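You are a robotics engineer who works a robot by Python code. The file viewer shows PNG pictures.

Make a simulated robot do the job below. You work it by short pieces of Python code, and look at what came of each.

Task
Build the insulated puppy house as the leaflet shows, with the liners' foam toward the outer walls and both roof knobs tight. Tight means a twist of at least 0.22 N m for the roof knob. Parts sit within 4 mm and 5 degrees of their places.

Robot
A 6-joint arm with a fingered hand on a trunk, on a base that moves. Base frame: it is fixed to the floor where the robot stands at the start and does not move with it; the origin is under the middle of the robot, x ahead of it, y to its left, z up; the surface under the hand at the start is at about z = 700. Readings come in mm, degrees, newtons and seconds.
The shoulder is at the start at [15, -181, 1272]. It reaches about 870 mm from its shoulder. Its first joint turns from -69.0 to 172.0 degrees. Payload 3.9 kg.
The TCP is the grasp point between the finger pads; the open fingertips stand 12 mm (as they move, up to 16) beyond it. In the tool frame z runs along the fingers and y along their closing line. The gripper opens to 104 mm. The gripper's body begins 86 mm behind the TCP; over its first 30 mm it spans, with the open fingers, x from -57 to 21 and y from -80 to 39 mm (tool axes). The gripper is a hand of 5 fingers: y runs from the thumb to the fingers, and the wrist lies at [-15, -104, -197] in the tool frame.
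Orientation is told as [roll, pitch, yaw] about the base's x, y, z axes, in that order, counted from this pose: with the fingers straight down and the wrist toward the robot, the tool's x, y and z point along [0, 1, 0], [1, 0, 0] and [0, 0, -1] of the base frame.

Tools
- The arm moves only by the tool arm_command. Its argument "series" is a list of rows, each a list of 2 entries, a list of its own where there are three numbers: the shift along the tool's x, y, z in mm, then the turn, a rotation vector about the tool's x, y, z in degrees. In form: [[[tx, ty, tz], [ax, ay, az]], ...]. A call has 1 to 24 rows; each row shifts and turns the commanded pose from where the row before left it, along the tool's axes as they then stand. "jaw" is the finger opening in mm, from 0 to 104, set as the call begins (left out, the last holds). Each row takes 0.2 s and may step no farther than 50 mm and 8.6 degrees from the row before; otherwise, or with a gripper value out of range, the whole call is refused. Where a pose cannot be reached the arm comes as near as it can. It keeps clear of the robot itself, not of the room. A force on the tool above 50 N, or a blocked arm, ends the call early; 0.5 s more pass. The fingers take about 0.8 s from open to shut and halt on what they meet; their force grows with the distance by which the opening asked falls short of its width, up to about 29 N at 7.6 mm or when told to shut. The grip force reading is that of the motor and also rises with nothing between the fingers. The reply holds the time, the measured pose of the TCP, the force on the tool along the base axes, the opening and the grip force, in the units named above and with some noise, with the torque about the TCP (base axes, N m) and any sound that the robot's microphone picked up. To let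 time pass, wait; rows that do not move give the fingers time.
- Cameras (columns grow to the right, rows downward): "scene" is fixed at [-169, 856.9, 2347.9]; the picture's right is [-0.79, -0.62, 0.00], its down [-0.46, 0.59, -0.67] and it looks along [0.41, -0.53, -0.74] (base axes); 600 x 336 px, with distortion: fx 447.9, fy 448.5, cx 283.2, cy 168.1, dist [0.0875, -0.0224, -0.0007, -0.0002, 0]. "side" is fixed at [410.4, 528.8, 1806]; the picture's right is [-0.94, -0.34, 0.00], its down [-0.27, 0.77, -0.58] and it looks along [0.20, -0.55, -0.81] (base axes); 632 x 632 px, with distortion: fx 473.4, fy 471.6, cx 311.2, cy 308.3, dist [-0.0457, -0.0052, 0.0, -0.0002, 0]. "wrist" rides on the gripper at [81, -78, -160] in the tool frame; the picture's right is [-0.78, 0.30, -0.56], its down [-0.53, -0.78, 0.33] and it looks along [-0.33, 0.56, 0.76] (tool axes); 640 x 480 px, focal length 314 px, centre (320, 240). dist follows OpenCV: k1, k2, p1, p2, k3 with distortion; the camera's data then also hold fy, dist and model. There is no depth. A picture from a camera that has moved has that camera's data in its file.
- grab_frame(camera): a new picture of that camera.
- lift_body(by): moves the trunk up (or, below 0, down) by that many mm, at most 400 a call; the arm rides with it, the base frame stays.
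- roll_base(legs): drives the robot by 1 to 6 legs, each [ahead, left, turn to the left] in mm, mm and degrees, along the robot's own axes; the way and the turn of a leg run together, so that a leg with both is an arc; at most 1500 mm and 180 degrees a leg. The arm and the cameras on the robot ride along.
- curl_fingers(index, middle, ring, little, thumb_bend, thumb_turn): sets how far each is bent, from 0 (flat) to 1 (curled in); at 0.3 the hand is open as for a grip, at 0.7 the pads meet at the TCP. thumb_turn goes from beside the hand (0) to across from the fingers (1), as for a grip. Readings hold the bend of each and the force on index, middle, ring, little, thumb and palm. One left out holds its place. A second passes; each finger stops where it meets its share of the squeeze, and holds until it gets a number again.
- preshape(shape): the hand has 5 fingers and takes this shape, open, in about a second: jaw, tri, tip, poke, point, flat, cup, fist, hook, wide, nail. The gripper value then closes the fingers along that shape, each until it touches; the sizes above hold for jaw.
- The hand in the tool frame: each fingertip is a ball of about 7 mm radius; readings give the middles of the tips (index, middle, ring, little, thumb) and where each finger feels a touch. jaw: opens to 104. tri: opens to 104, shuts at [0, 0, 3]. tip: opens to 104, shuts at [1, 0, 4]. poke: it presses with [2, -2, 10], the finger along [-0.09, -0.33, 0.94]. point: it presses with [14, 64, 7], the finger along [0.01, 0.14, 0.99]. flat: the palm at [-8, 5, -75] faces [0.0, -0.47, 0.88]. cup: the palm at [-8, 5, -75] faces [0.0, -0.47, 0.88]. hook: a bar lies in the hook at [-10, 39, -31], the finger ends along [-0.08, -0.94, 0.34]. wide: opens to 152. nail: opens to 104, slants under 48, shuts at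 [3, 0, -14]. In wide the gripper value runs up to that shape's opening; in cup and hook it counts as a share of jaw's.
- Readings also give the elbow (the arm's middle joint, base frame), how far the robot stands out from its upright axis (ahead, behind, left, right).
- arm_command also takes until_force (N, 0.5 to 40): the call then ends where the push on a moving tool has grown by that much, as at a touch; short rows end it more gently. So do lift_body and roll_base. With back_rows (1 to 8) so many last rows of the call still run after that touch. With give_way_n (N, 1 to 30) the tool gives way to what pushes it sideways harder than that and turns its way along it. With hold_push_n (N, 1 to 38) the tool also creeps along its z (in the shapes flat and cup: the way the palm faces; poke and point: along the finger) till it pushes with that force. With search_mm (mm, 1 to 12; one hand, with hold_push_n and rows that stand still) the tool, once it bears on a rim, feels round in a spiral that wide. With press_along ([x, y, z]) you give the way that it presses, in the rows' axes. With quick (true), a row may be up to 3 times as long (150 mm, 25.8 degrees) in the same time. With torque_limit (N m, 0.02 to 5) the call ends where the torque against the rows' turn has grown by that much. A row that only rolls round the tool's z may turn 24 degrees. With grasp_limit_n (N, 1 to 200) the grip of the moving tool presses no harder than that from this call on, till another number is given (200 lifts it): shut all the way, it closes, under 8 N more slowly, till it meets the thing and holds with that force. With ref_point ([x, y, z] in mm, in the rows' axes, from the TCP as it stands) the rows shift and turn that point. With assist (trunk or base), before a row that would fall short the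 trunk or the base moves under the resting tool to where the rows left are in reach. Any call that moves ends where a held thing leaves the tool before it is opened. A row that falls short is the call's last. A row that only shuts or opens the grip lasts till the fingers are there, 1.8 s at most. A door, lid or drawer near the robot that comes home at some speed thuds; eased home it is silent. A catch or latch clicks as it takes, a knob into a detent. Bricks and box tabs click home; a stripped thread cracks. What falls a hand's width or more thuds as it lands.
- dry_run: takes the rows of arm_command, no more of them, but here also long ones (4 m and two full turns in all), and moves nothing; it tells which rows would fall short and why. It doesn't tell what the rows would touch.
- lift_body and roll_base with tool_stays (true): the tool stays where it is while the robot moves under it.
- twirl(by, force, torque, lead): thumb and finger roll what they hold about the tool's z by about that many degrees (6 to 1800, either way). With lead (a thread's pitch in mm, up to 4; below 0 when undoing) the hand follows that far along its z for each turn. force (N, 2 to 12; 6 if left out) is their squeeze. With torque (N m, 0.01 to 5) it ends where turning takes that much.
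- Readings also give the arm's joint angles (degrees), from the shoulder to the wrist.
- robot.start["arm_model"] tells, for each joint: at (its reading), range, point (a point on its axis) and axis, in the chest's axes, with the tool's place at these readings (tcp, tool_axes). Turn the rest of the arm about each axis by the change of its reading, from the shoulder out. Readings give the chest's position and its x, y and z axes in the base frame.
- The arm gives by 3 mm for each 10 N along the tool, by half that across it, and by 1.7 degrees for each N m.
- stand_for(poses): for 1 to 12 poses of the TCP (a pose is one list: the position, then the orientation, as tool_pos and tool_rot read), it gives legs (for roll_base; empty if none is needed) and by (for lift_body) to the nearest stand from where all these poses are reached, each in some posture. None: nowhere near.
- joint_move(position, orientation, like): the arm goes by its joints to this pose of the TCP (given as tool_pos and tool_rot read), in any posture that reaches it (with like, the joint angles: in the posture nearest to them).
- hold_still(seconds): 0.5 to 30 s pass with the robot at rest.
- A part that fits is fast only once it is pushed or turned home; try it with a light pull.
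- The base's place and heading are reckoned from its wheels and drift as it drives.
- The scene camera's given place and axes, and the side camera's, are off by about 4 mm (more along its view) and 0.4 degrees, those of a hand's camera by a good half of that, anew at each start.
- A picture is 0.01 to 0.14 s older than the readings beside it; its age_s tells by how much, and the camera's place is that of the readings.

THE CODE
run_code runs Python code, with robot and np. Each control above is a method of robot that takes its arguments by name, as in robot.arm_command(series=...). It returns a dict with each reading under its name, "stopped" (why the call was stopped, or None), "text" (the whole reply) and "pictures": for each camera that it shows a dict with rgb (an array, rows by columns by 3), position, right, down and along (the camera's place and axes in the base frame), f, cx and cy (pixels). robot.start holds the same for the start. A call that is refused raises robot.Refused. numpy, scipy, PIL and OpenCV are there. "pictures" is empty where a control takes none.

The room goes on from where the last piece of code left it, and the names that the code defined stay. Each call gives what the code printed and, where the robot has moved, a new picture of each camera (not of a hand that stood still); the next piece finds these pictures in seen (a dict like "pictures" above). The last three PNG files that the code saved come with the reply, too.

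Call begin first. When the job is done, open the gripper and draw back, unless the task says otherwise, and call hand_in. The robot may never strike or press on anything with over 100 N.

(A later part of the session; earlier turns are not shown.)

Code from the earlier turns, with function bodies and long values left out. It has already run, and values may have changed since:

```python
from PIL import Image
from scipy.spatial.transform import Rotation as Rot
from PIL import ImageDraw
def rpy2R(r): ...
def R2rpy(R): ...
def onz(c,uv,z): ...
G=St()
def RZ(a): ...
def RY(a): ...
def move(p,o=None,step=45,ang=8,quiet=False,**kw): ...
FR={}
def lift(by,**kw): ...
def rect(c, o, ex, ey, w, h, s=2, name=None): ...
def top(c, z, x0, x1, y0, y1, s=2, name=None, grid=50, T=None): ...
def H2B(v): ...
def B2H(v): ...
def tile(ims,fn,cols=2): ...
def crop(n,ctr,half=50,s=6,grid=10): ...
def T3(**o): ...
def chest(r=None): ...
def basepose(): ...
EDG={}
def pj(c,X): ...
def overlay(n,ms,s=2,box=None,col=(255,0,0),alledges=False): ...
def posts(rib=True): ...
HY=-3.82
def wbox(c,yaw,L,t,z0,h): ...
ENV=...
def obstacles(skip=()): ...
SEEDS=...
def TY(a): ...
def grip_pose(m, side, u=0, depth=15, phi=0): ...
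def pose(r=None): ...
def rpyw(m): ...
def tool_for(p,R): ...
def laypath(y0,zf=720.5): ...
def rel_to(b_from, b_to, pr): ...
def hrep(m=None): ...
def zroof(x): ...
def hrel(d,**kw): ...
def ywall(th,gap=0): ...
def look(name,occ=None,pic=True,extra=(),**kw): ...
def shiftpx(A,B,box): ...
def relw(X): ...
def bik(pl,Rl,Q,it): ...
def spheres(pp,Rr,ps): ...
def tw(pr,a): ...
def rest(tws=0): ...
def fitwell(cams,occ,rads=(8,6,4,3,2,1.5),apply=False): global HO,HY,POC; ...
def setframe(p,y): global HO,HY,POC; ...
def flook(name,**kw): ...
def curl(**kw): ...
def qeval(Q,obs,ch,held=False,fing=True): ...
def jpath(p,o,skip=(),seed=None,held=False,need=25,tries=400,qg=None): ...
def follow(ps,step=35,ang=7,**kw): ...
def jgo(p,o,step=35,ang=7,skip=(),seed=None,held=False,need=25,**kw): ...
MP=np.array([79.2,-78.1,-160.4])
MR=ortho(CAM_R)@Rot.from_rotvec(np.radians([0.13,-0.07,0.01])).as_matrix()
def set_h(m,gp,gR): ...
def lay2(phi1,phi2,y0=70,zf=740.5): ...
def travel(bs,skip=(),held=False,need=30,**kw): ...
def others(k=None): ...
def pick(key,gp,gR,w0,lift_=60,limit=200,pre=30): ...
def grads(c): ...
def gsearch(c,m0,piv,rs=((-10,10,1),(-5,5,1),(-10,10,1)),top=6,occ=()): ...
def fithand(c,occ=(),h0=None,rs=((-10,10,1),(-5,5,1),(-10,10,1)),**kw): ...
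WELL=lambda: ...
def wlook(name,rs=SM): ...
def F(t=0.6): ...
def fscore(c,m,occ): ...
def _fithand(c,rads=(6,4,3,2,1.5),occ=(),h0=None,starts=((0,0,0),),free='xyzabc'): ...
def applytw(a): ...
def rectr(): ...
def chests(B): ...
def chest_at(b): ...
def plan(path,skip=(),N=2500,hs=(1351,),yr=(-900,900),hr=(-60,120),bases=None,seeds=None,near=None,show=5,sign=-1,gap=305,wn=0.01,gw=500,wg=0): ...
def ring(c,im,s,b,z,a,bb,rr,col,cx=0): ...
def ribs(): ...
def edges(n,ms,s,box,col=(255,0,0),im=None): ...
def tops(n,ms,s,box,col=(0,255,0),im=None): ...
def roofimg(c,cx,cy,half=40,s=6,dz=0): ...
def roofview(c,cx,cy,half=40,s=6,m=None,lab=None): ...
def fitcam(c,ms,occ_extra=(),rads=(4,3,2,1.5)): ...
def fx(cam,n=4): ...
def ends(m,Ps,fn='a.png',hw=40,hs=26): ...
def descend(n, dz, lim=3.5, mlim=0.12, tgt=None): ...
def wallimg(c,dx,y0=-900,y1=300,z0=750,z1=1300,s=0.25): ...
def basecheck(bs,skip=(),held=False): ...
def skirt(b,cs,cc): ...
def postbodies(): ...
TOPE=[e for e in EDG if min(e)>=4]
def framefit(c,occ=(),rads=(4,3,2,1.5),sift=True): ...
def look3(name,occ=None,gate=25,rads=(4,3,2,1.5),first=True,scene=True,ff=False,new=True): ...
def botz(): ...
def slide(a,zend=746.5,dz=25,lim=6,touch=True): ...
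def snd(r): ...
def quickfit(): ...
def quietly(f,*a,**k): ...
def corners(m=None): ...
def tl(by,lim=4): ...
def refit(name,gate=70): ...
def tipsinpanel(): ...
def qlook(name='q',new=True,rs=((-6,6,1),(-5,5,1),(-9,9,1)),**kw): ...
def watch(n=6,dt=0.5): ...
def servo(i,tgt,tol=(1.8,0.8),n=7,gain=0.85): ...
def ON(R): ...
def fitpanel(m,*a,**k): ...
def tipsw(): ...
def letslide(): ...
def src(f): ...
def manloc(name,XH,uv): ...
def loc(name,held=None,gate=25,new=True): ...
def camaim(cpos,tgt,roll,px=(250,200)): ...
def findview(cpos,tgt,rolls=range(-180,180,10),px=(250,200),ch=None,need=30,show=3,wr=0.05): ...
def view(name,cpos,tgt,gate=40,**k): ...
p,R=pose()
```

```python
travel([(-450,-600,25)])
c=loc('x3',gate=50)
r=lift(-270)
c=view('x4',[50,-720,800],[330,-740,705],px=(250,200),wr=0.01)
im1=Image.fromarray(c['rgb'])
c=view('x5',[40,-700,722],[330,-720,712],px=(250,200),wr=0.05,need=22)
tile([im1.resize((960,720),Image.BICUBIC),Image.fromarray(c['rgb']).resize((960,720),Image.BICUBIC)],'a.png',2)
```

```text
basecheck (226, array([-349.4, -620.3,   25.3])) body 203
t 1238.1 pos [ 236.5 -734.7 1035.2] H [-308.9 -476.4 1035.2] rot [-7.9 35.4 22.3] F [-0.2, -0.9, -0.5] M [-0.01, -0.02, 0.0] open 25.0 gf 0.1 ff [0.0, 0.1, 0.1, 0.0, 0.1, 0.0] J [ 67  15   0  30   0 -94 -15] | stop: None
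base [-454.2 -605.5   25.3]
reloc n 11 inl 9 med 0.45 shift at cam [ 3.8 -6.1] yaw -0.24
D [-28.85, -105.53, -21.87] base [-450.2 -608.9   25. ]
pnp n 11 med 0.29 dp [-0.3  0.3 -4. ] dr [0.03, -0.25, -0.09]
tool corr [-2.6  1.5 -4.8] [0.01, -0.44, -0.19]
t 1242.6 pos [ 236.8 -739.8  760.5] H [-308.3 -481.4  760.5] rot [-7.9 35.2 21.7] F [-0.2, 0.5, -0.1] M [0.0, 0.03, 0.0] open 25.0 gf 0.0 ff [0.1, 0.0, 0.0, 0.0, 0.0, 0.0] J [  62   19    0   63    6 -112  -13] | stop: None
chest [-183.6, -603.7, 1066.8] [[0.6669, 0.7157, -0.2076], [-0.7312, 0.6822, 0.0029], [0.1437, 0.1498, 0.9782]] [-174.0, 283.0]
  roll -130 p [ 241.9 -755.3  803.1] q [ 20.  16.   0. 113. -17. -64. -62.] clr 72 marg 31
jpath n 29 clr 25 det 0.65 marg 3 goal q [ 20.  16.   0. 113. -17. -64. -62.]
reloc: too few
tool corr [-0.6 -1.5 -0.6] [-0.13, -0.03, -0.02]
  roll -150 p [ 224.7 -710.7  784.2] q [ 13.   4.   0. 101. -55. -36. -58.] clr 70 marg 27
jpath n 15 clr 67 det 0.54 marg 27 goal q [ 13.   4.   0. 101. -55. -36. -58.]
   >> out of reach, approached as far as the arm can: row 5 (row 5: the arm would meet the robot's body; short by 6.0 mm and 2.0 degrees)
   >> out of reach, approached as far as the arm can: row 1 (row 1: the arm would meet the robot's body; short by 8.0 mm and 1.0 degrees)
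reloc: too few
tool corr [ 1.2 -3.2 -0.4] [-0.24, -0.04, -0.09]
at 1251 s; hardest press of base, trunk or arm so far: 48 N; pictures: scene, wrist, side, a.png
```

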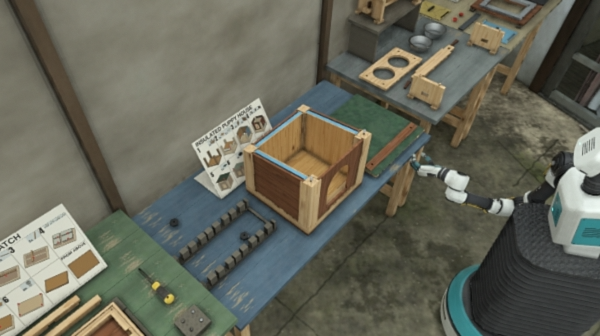

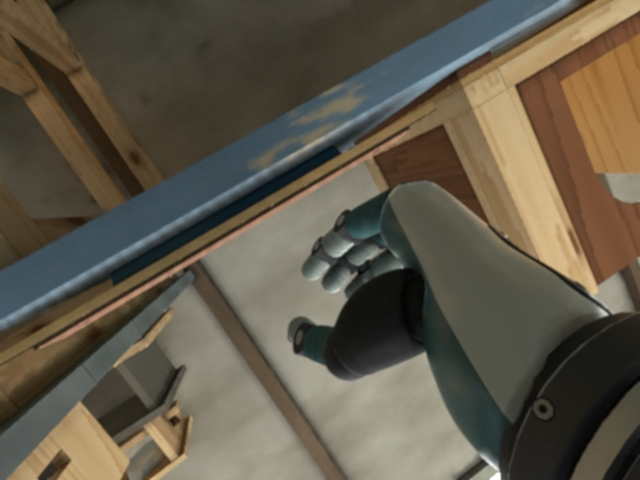

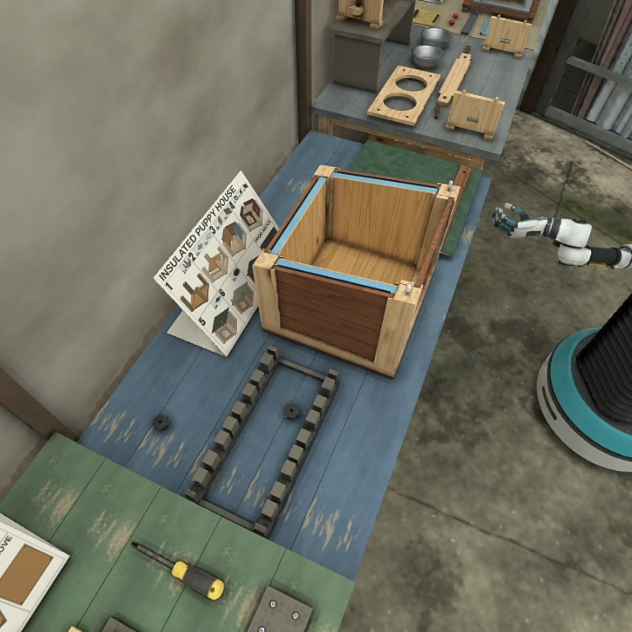

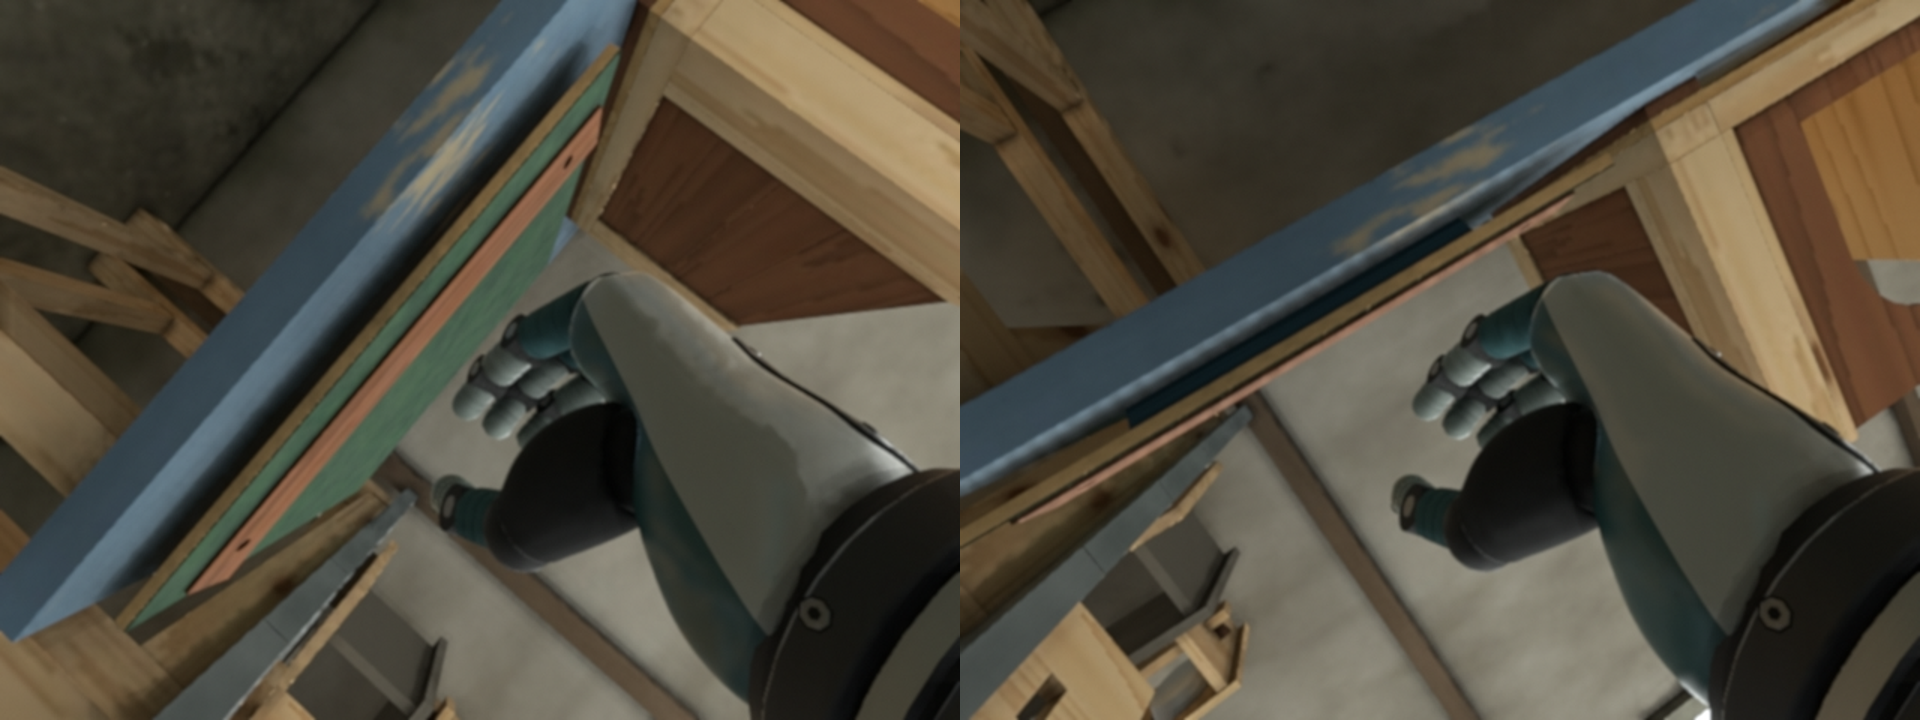

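```python
ims=[]
ex=RZ(-4.2)@[0,-1,0]
for k in ('x4','x5'):
    o=np.array([345,-500,790.])
    im=Image.fromarray(rect(FR[k],o,ex,[0,0,-1],560,130,3.4));d=ImageDraw.Draw(im,'RGBA')
    for z in range(670,790,10): d.line([(0,(790-z)*3.4),(30,(790-z)*3.4)],fill=(255,0,0,255));d.text((32,(790-z)*3.4-5),str(z),fill=(255,0,0,255))
    ims.append(im)
tile(ims,'a.png',1)
tile([top(FR[k],725,260,840,-1060,-500,1.6) for k in ('x1','x2')],'b.png',2)
print(FR['x4']['position'],FR['x5']['position'])
```

```text
[  50.9 -722.9  806.6] [  39.  -703.6  722.9]
at 1251 s; hardest press of base, trunk or arm so far: 48 N; pictures: a.png, b.png
```

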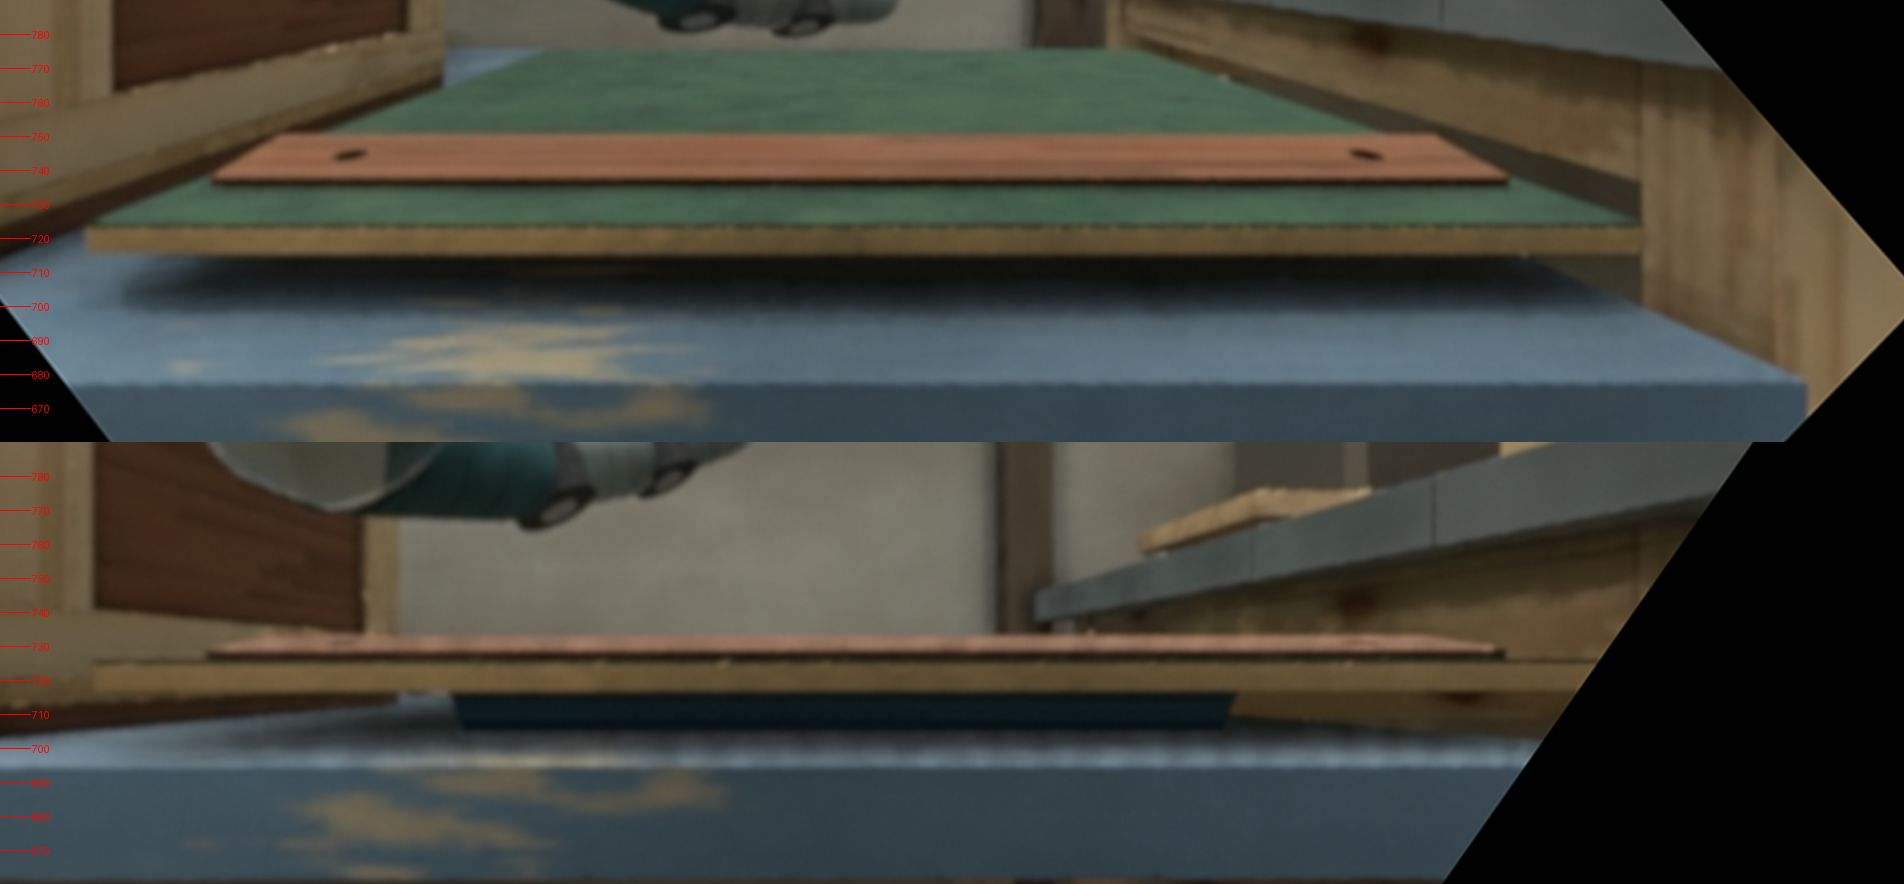

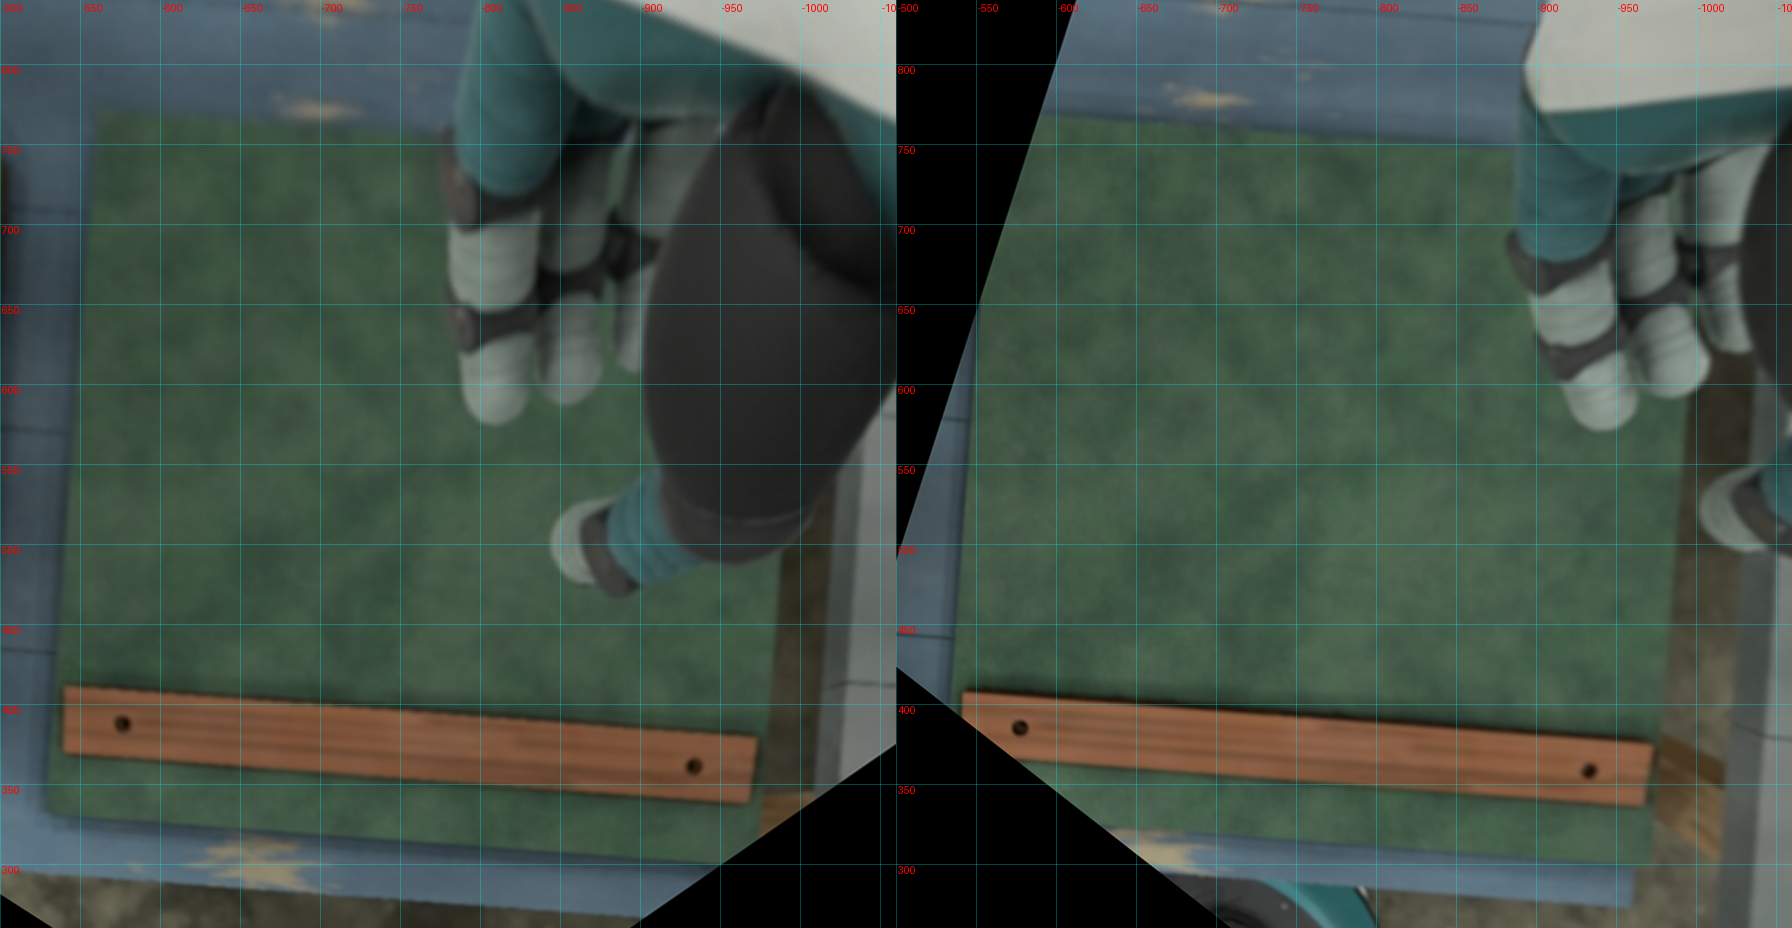

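```python
rf=wbox((535,-768),-4.4,441,447,716.5,8.5)
cs=[FR['x1'],FR['x2'],FR['r0']]
rf=fitpanel(rf,cs,free='xycLt',rads=(4,3,2,1.5),skip=[e for e in EDG if e not in TOPE])
print(rf)
tile([crop('x1',(118,247),20,10,5),crop('x1',(271,430),20,10,5),crop('x2',(20,111),20,10,5),crop('x2',(183,345),20,10,5),crop('r0',(163,275),20,10,5),crop('r0',(299,189),20,10,5),crop('x2',(140,437),20,10,5),crop('r0',(349,194),20,10,5)],'a.png',4)
tile([overlay(k,[rf],1.5) for k in ('x1','x2','r0','x4')],'b.png',2)
```

```text
fit n 675 med 0.23 p [ 535.1 -767.2  716.5] rpy [0.0, 0.0, -4.28] d [441.4 446.1   8.5   8.5] sd {'x': 0.1, 'y': 0.1, 'c': 0.1, 'L': 0.3, 't': 0.2}
{'p': array([ 535.1, -767.2,  716.5]), 'R': array([[ 1. ,  0.1,  0. ],
       [-0.1,  1. ,  0. ],
       [ 0. ,  0. ,  1. ]]), 'd': array([441.4, 446.1,   8.5,   8.5])}
at 1251 s; hardest press of base, trunk or arm so far: 48 N; pictures: a.png, b.png
```

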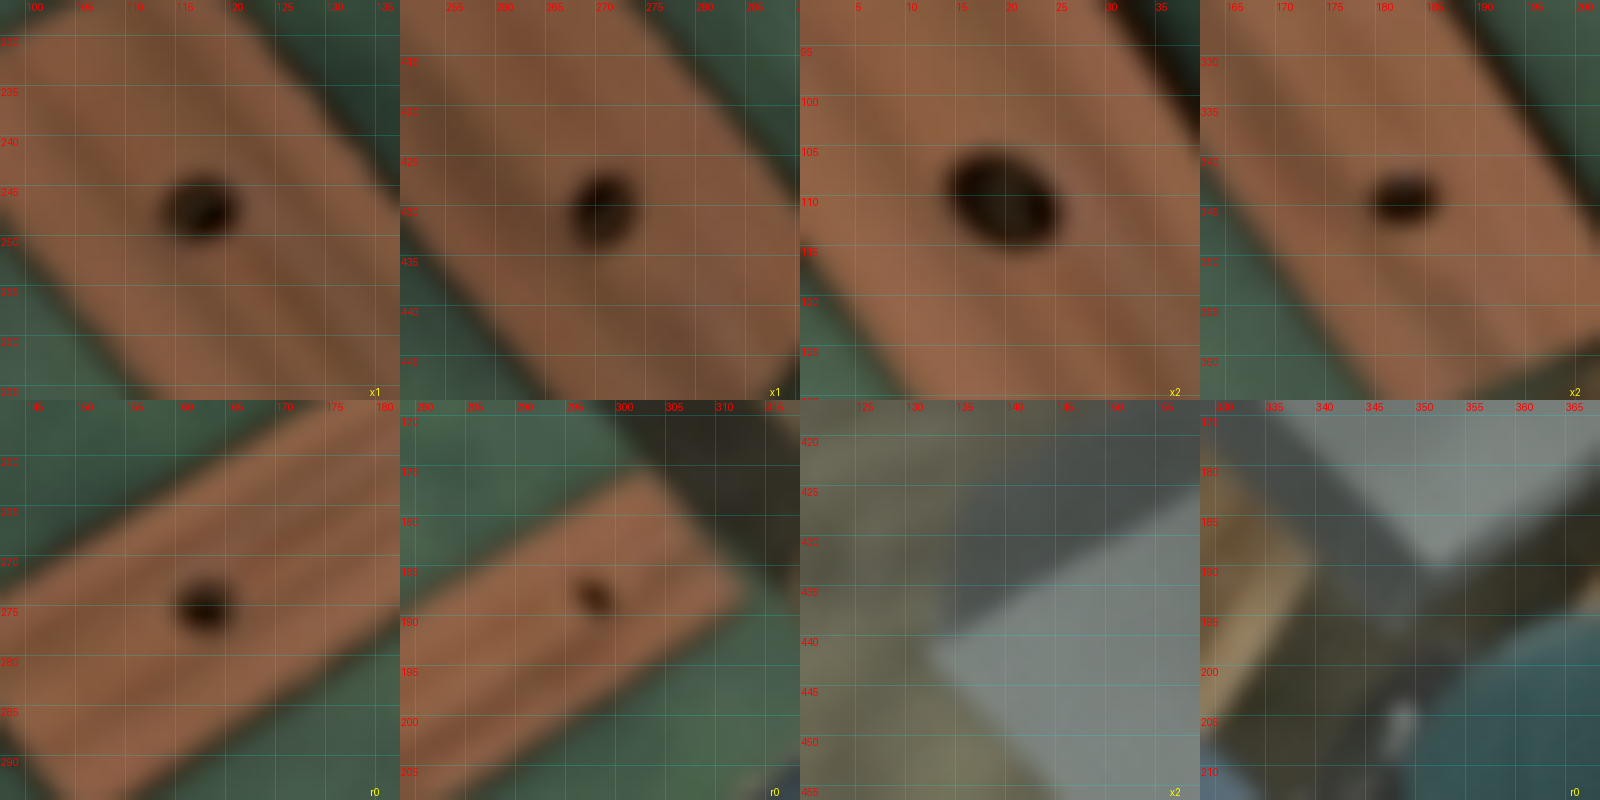

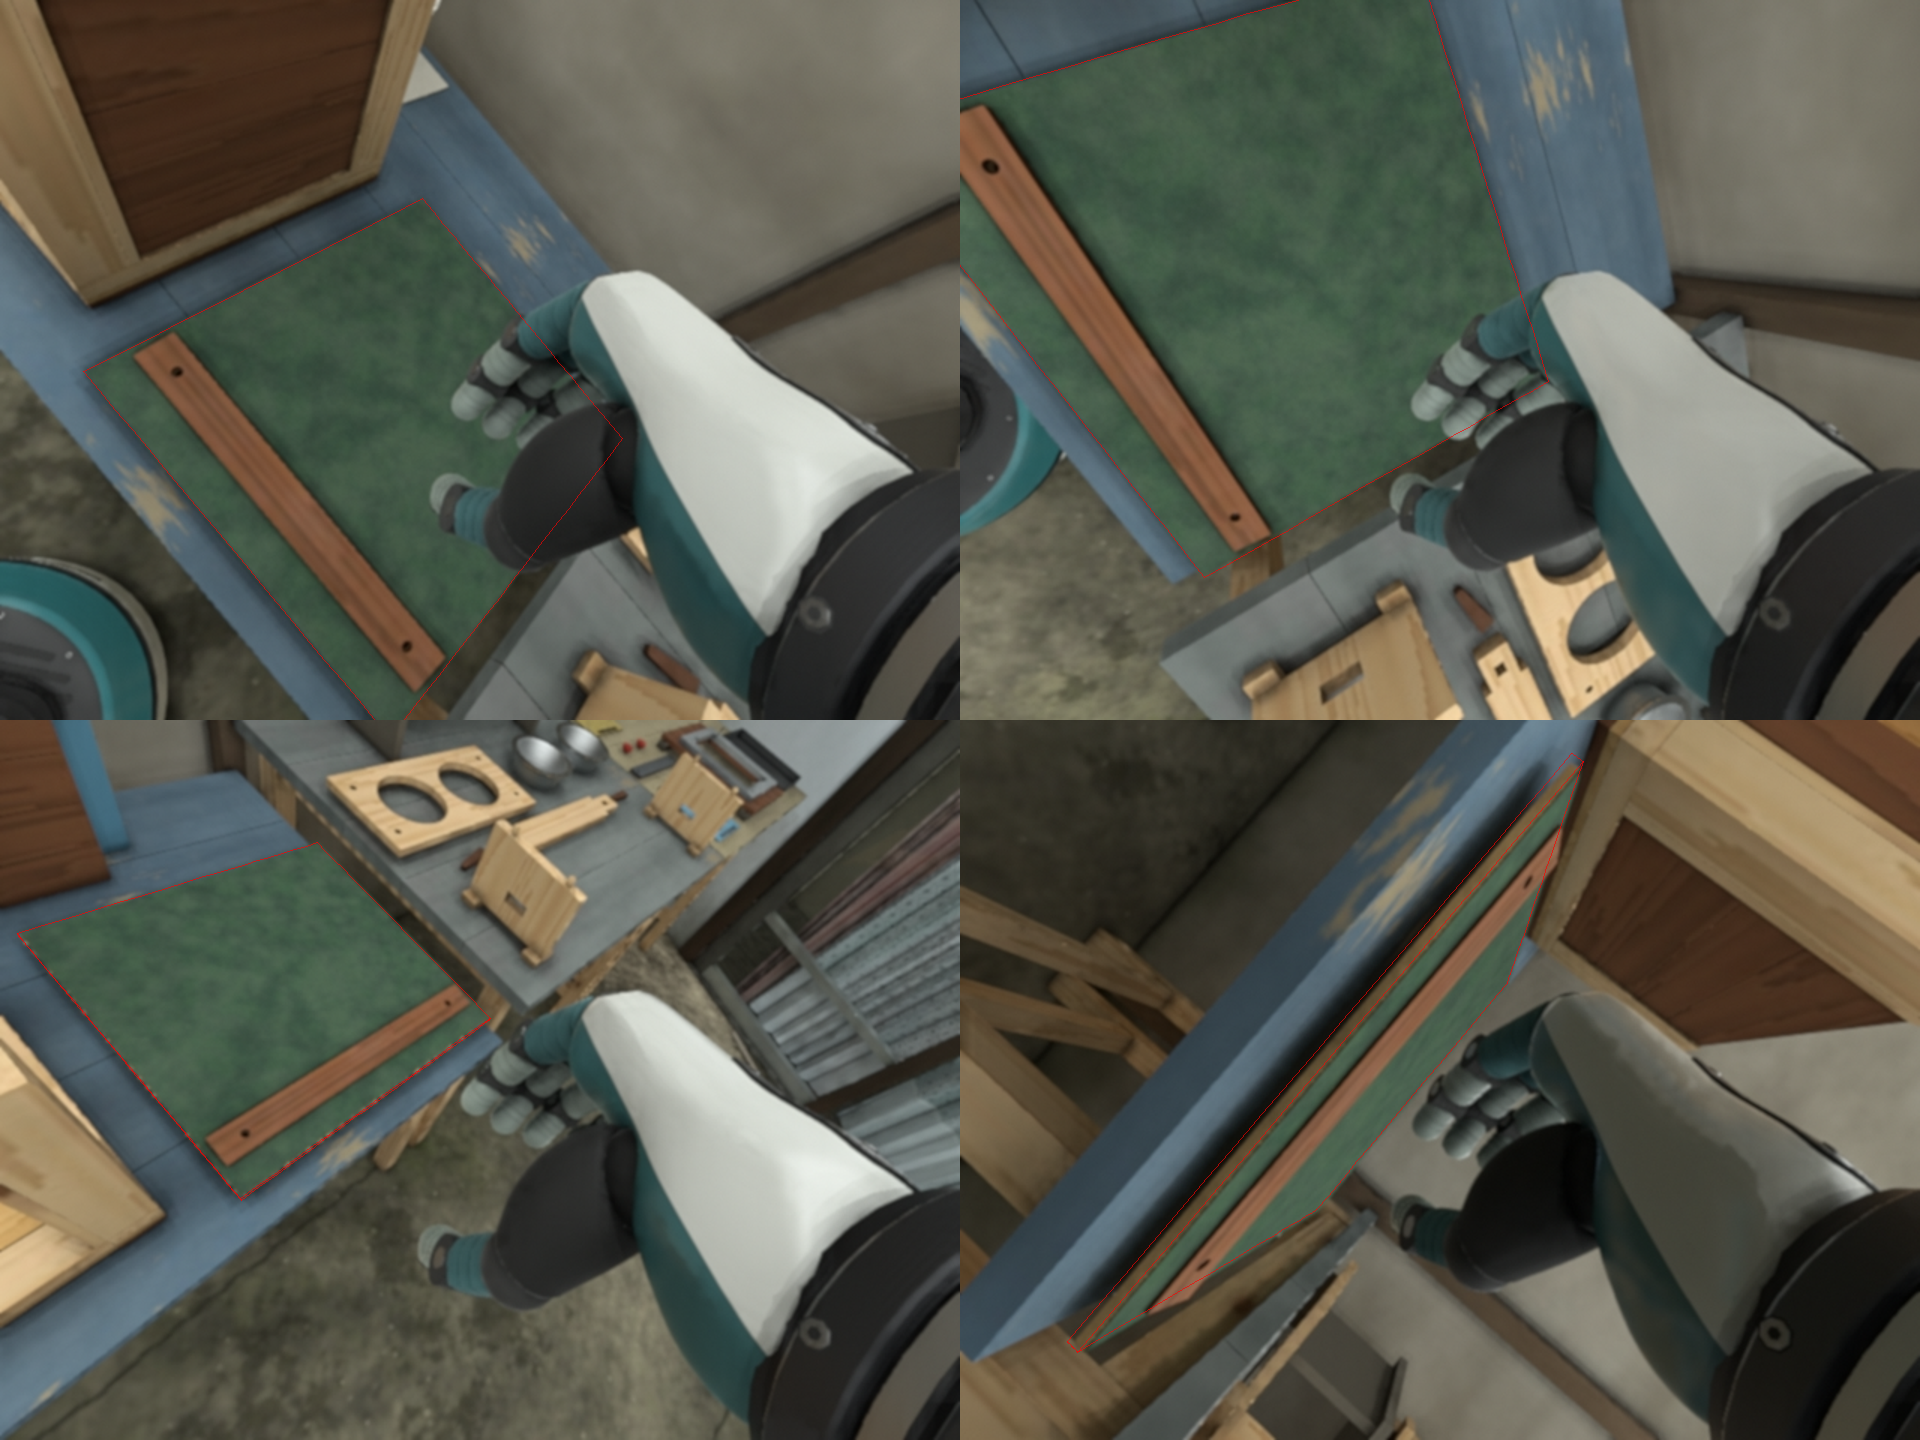

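```python
hl=T3(x1=(117.3,247.2),x2=(19.6,110.6),r0=(162.8,274.9))
hr_=T3(x1=(270.6,430.5),x2=(182.6,344.4),r0=(297.7,188.1))
gc=T3(x2=(132,441.7),r0=(352,190.5))
loc_=lambda X: rf['R'].T@(X-rf['p'])
print(loc_(hl),loc_(hr_),np.linalg.norm(hl-hr_),loc_(gc))
for u in [(300,345),(230,381)]: print(loc_(onz(FR['x2'],u,gc[2])))
for u in [(205,450),(285,393),(190,460)]: print('stand',loc_(onz(FR['x2'],u,gc[2]+15)))
tile([crop(k,pj(FR[k],H2B([-167,s*176,1045])[None])[0],20,10,5) for k,s in (('s3',-1),('s2',-1),('j10',-1),('k3',-1),('u5',1),('u4',1),('j10',1),('k3',1))],'a.png',4)
```

```text
[ 387.2 -579.1  733.7] H [-169.7 -310.4  733.7] res [0.5 0.3 0.2]
[ 360.8 -929.4  733.3] H [-171.  -661.7  733.3] res [0.9 0.9 0.4]
[ 258.3 -978.3  798.4] H [-269.9 -717.8  798.4] res [0.4 0.4]
[-161.5  176.6   17.2] [-161.7 -174.7   16.8] 351.3052987543167 [-260.3 -231.1   81.9]
[  -8.6 -237.2   81.9]
[-118.6 -227.9   81.9]
stand [-191.9 -295.9   96.9]
stand [ -60.6 -286.6   96.9]
stand [-214.3 -296.5   96.9]
at 1251 s; hardest press of base, trunk or arm so far: 48 N; pictures: a.png
```

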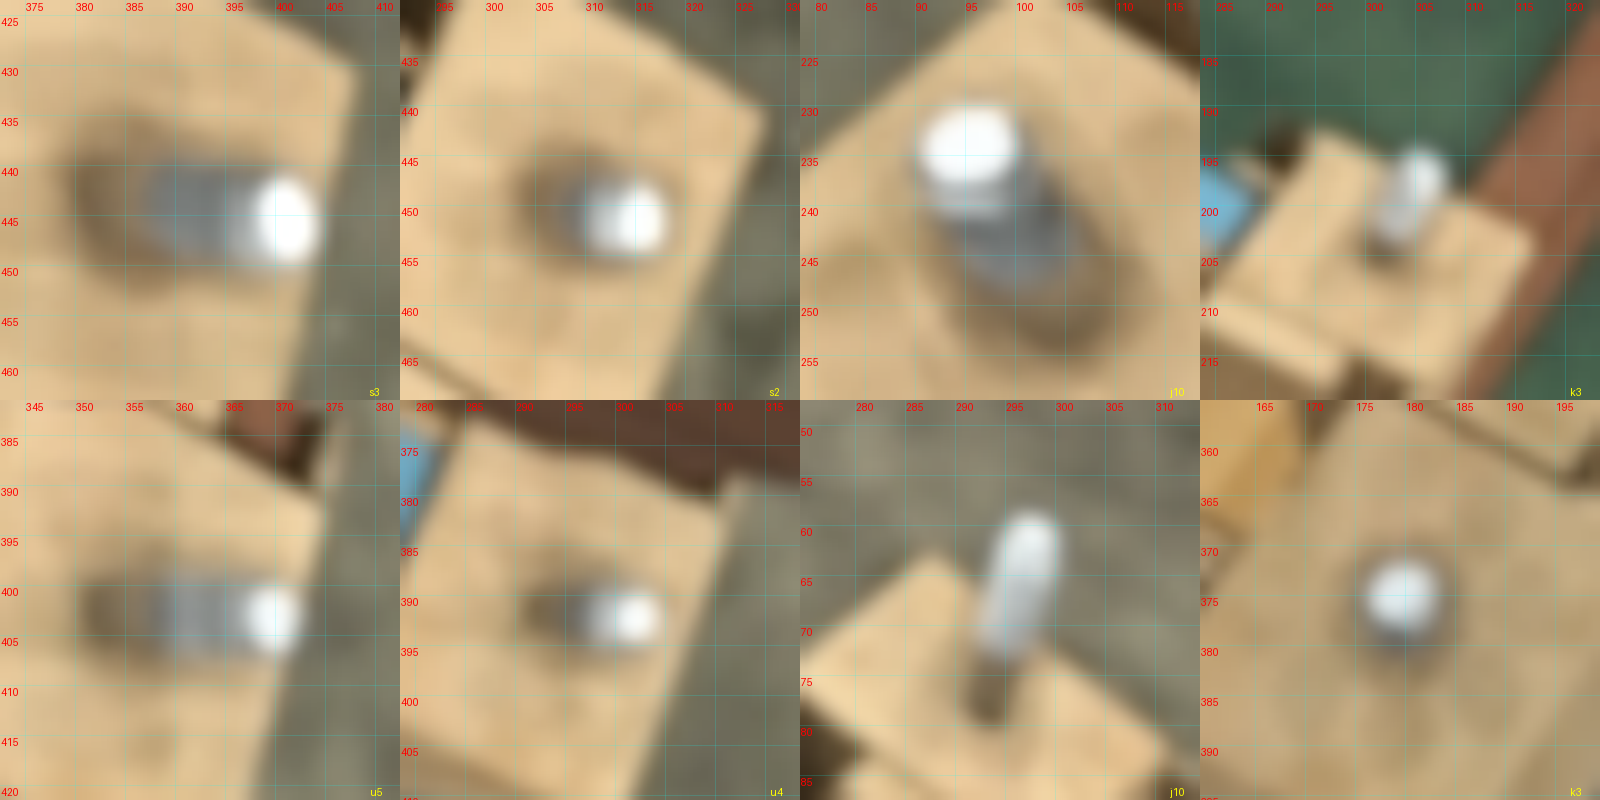

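```python
sR=T3(s3=(400.2,444.8),s2=(315.8,451.3),j10=(96,233.8),k3=(305.3,197))
sL=T3(u5=(369.7,402.3),u4=(302,392.5),j10=(297.5,61),k3=(178.7,375))
LR,WR,TR=441.4,446.1,8.5
def roofpanel(r):   # wall convention: p=middle of back edge, ez back->front, ey green side
    R=np.c_[-r['R'][:,1],r['R'][:,2],-r['R'][:,0]]
    return {'p':r['p']+r['R']@[LR/2,0,TR/2],'R':R,'d':np.array([WR,TR,LR,LR])}
def rgrip(m,depth=17,phi=4,tw=-9,u=0):
    p,R=grip_pose(m,1,u,depth,phi);R=Rot.from_rotvec(-m['R'][:,2]*np.radians(tw)).as_matrix()@R
    return p+R[:,1]*1.5,R
def Rth(th,yaw): # panel orientation with the front raised by th
    r={'p':np.zeros(3),'R':RZ(yaw)@RY(th)};return roofpanel(r)['R']
print(Rth(90,0).round(2))
rf2=dict(rf);rf2['p']=rf['p']+rf['R']@[-90,28,0]
rp=roofpanel(rf2);gp,gR=rgrip(rp);set_h(rp,gp,gR);print(gp,R2rpy(gR))
ENV['grey']=wbox(np.array([258.3,-978.3,0])+RZ(-4.2)@[370,-520,0],-4.2,740,1040,0,800)
ENV['greyit']=wbox(np.array([258.3,-978.3,0])+RZ(-4.2)@[370,-550,0],-4.2,700,1000,0,1000)
def tip(th,back=0,rp=rp,yaw=-4.28):
    R=Rth(th,yaw);e=RZ(yaw)
    if th<12:
        piv=rp['p']+e@[-76,0,-20.75];p=piv+e@RY(th)@[76,0,20.75]
    else:
        p=np.r_[rp['p'][:2],700]+e@RY(th)@[0,0,TR/2]
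    return tool_for(p+e@[-back,0,0],R)
for th in (0,12,30,60,90): a=tip(th);print(th,a[0])
def lay(th,s=25,y=0,dz=0):
    R=Rth(th,HY);piv=H2B([189.5,y,977.7+dz]);return tool_for(piv-R[:,2]*s+R[:,1]*TR/2,R)
for th,s in ((90,60),(70,50),(45,30),(20,25),(8,25)): a=lay(th,s);print(th,a[0],B2H(a[0]))
```

```text
[ 399.7 -445.2 1055.7] H [-166.7 -176.  1055.7] res [0.6 0.8 0.6 0.6]
[ 425.2  -94.  1055.9] H [-166.2  176.2 1055.9] res [0.8 0.9 1.  0.6]
[[-0.  1. -0.]
 [-1.  0. -0.]
 [-0.  0.  1.]]
[ 244.3 -717.2  722.2] [-86.  -81.   85.7]
0 [ 244.3 -717.1  722.2]
12 [ 254.7 -717.9  793.8]
30 [ 303.8 -721.6  917.2]
60 [ 460.8 -733.3 1070.4]
90 [ 673.2 -749.2 1124.4]
90 [ 773.3 -295.2 1342.1] [ 195.2    0.2 1342.1]
70 [ 645.2 -286.1 1331.5] [  66.8    0.2 1331.5]
45 [ 493.4 -275.2 1260.6] [ -85.3    0.2 1260.6]
20 [ 395.1 -268.2 1119.7] [-183.9    0.2 1119.7]
8 [ 373.8 -266.7 1039. ] [-205.2    0.2 1039. ]
at 1251 s; hardest press of base, trunk or arm so far: 48 N; pictures: none, as the robot has not moved
```

```python
SK_=('roof',)
SEEDS2=np.vstack([SEEDS,[[20,16,0,100,-17,-30,-60],[20,30,0,90,60,40,-60],[20,30,0,90,-90,-40,60],[20,30,0,90,120,-40,-90]]])
print('pick 0-30')
o1=plan([tip(t) for t in (0,12,30)],skip=SK_,N=4000,hs=(1000,1100,1200),yr=(-900,-200),hr=(-30,90),gap=400,gw=450,seeds=SEEDS2,show=5)
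print('lay all')
o2=plan([lay(t,s) for t,s in ((90,60),(70,50),(45,30),(20,22),(8,20.4))],skip=SK_,N=5000,hs=(1351,1280),yr=(-700,400),hr=(-30,110),gap=250,gw=450,seeds=SEEDS2,show=5)
print('lay end')
o3=plan([lay(t,s) for t,s in ((45,30),(20,22),(8,20.4))],skip=SK_,N=4000,hs=(1351,1280),yr=(-700,400),hr=(-30,110),gap=250,gw=550,seeds=SEEDS2,show=5)
```

```text
pick 0-30
 base [-507. -874.   54. 1000.] gap 774 marg 42 det 0.54 clr 69 q0 [  21.   29.    0.   68. -117.  -62.  129.] q1 [ 35.  42.   0. 102. -36. -59.  57.]
 base [-480. -819.   42. 1000.] gap 751 marg 36 det 0.54 clr 69 q0 [  21.   22.    0.   74. -128.  -55.  132.] q1 [ 41.  23.   0. 106. -37. -52.  39.]
 base [-425. -856.   50. 1100.] gap 693 marg 29 det 0.67 clr 69 q0 [  17.   16.    0.   50. -135.  -73.  141.] q1 [ 19.  23.   0. 101. -58. -51.  64.]
 base [-422. -869.   60. 1100.] gap 689 marg 35 det 0.52 clr 69 q0 [  10.   22.    0.   54. -123.  -78.  137.] q1 [  6.  43.   0. 107. -50. -66.  78.]
 base [-455. -854.   49. 1000.] gap 723 marg 32 det 0.52 clr 69 q0 [  16.   24.    0.   78. -121.  -60.  125.] q1 [ 35.  30.   0. 112. -39. -61.  46.]
lay all
 base [   5. -678.   78. 1351.] gap 276 marg 10 det 0.50 clr 50 q0 [ 96.  34.   0.  23. -23. -85.  35.] q1 [  12.  -10.    0.   60. -130.  -88.  102.]
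 base [  23. -694.   79. 1351.] gap 257 marg 9 det 0.68 clr 51 q0 [ 92.  34.   0.  29. -22. -89.  36.] q1 [  15.  -11.    0.   56. -131.  -90.  102.]
 base [  -0. -678.   81. 1351.] gap 282 marg 10 det 0.52 clr 42 q0 [ 95.  38.   0.  25. -22. -86.  34.] q1 [  11.   -7.    0.   62. -127.  -88.  101.]
 base [  31. -683.   80. 1351.] gap 250 marg 8 det 0.88 clr 41 q0 [ 86.  36.   0.  41. -18. -95.  35.] q1 [  13.  -11.    0.   59. -131.  -90.  101.]
 base [  -0. -622.   74. 1351.] gap 285 marg 7 det 0.87 clr 36 q0 [ 87.  35.   0.  40. -16. -93.  31.] q1 [   3.  -12.    0.   71. -134.  -83.  103.]
lay end
 base [-334. -622.   65. 1280.] gap 619 marg 39 det 1.09 clr 56 q0 [ 65.  22.   0.  52. -46. -56.  46.] q1 [  31.   16.    0.   47. -117.  -61.  115.]
 base [-266. -632.   71. 1351.] gap 550 marg 37 det 1.18 clr 56 q0 [ 44.  27.   0.  73. -44. -67.  50.] q1 [  23.   14.    0.   44. -117.  -73.  118.]
 base [-220. -637.   75. 1351.] gap 505 marg 36 det 1.10 clr 56 q0 [ 38.  29.   0.  85. -43. -76.  50.] q1 [  16.   13.    0.   54. -113.  -76.  112.]
 base [-373. -482.   51. 1280.] gap 668 marg 39 det 0.92 clr 56 q0 [ 64.  18.   0.  57. -36. -51.  35.] q1 [  25.   16.    0.   56. -123.  -50.  122.]
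 base [-311. -534.   57. 1280.] gap 603 marg 36 det 1.04 clr 56 q0 [ 57.  18.   0.  71. -39. -62.  35.] q1 [  20.   13.    0.   64. -118.  -55.  111.]
at 1251 s; hardest press of base, trunk or arm so far: 48 N; pictures: none, as the robot has not moved
```

```python
for bk in (220,280):
    pth=[tip(0),tip(12),tip(30,bk*.1),tip(50,bk*.3),tip(70,bk*.62),tip(90,bk)]
    pth.append((pth[-1][0]+[0,0,30],pth[-1][1]))
    print(bk,[p[0].round(0).tolist() for p in pth])
    o1=plan(pth,skip=SK_,N=5000,hs=(1050,1100,1150,1200),yr=(-1000,-400),hr=(10,90),gap=500,gw=350,seeds=SEEDS2,show=4)
# pull by the batten
Rpull=RZ(-4.28+6)@rpy2R([0,0,0])@TY(4)
p0=rf['p']+rf['R']@[-138+7+3-59,43+11,0];p0[2]=725+7+2+4
p1=p0+rf['R']@[-93,28,0]
print(p0,p1)
o4=plan([(p0+[0,0,80],Rpull),(p0,Rpull),(p1,Rpull)],skip=SK_,N=3000,hs=(1050,1100,1150,1200),yr=(-1000,-400),hr=(10,90),gap=500,gw=350,show=4)
```

```text
220 [[244.0, -717.0, 722.0], [255.0, -718.0, 794.0], [282.0, -720.0, 917.0], [334.0, -724.0, 1029.0], [392.0, -728.0, 1101.0], [454.0, -733.0, 1124.0], [454.0, -733.0, 1154.0]]
 base [-390. -811.   44. 1150.] gap 661 marg 19 det 0.48 clr 69 q0 [  18.   12.    0.   35. -145.  -81.  151.] q1 [105.  23.   0.  23. -10. -83.  15.]
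 base [-372. -802.   42. 1150.] gap 644 marg 18 det 0.56 clr 69 q0 [  15.   10.    0.   40. -146.  -80.  150.] q1 [ 98.  21.   0.  37.  -7. -91.  15.]
 base [-341. -949.   53. 1150.] gap 602 marg 17 det 0.66 clr 69 q0 [  28.    4.    0.   20. -143.  -92.  143.] q1 [ 96.  20.   0.  39. -14. -94.  24.]
 base [-382. -796.   46. 1150.] gap 654 marg 17 det 0.53 clr 69 q0 [  13.   14.    0.   41. -141.  -81.  149.] q1 [ 97.  27.   0.  39.  -6. -93.  13.]
280 [[244.0, -717.0, 722.0], [255.0, -718.0, 794.0], [276.0, -719.0, 917.0], [316.0, -722.0, 1029.0], [355.0, -725.0, 1101.0], [394.0, -728.0, 1124.0], [394.0, -728.0, 1154.0]]
 base [-409. -914.   47. 1100.] gap 673 marg 18 det 0.61 clr 69 q0 [  26.    8.    0.   42. -144.  -75.  140.] q1 [112.  15.   0.  24. -16. -90.  22.]
 base [-443. -809.   44. 1100.] gap 714 marg 17 det 0.45 clr 69 q0 [  18.   17.    0.   49. -139.  -71.  146.] q1 [114.  22.   0.  21. -12. -88.  14.]
 base [-429. -893.   52. 1100.] gap 694 marg 16 det 0.65 clr 69 q0 [  21.   15.    0.   45. -136.  -75.  140.] q1 [111.  23.   0.  27. -15. -91.  19.]
 base [-422. -867.   43. 1100.] gap 689 marg 17 det 0.40 clr 69 q0 [  24.   10.    0.   44. -145.  -72.  143.] q1 [115.  15.   0.  19. -14. -87.  20.]
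[ 352.6 -699.4  738. ] [ 261.9 -664.6  738. ]
 base [-414. -819.   53. 1200.] gap 684 marg 42 det 1.00 clr 56 q0 [ 31.  31.   0.  72.   5. -71.  45.] q1 [ 20.  19.   0.  79.  -8. -69.  53.]
 base [-448. -713.   42. 1150.] gap 726 marg 41 det 1.03 clr 56 q0 [ 42.  31.   0.  70.  10. -74.  31.] q1 [ 25.  22.   0.  85.   1. -73.  40.]
 base [-395. -462.   20. 1150.] gap 692 marg 42 det 1.00 clr 56 q0 [ 43.  30.   0.  72.  23. -73.  10.] q1 [ 21.  27.   0.  92.  18. -70.  21.]
 base [-383. -607.   33. 1200.] gap 669 marg 42 det 1.06 clr 56 q0 [ 28.  28.   0.  80.  13. -71.  28.] q1 [ 13.  19.   0.  91.   3. -66.  35.]
at 1251 s; hardest press of base, trunk or arm so far: 48 N; pictures: none, as the robot has not moved
```

```python
ENV['roof']=wbox(rf['p'][:2],-4.28,LR,WR,700,37)
r=lift(90)
jgo(np.array([230,-760,980]),Rpull,seed=[31,31,0,72,5,-71,45])
travel([(-430,-850,50)])
c=view('x6',[250,-720,1180],[480,-640,740],gate=60,px=(230,200),wr=0.08)
rfn=fitpanel(rf,[c],free='xyc',rads=(6,4,3,2,1.5),skip=[e for e in EDG if e not in TOPE]);print(basepose(),chest()[0])
overlay('x6',posts(False)+[rf],1.6).save('a.png')
```

```text
t 1253.1 pos [ 226.2 -718.6  875.8] H [-320.3 -461.1  875.8] rot [-98.9  24.7  47.9] F [-0.2, -0.1, 0.6] M [0.02, -0.01, 0.0] open 25.0 gf 0.1 ff [0.0, 0.0, 0.1, 0.0, 0.1, 0.0] J [ 12   5   0  94 -55 -35 -55] | stop: None
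chest [-204.5, -623.8, 1159.4] [[0.6785, 0.7277, -0.1007], [-0.7312, 0.6821, 0.0023], [0.0704, 0.072, 0.9949]] [-264.0, 193.0]
jpath n 29 clr 133 det 0.61 marg 12 goal q [  42.   36.    0.  104.   25. -103.   27.]
t 1260.1 pos [ 231.  -760.7  980.9] H [-312.5 -502.7  980.9] rot [4.4 0.2 1.7] F [-0.1, -0.2, -0.3] M [-0.01, 0.01, -0.01] open 25.0 gf 0.1 ff [0.1, 0.1, 0.0, 0.0, 0.1, 0.0] J [  43   35    0  103   25 -103   27] | stop: None
basecheck (-16, array([-430., -850.,   25.])) body 425
Traceback (most recent call last):
  File "code240", line 4, in <module>
    travel([(-430,-850,50)])
    ~~~~~~^^^^^^^^^^^^^^^^^^
  File "code73", line 14, in travel
    if basecheck(bs,skip,held)<need: raise RuntimeError('drive too close')
                                     ^^^^^^^^^^^^^^^^^^^^^^^^^^^^^^^^^^^^^
RuntimeError: drive too close
at 1260 s; hardest press of base, trunk or arm so far: 48 N; pictures: scene, wrist, side
```

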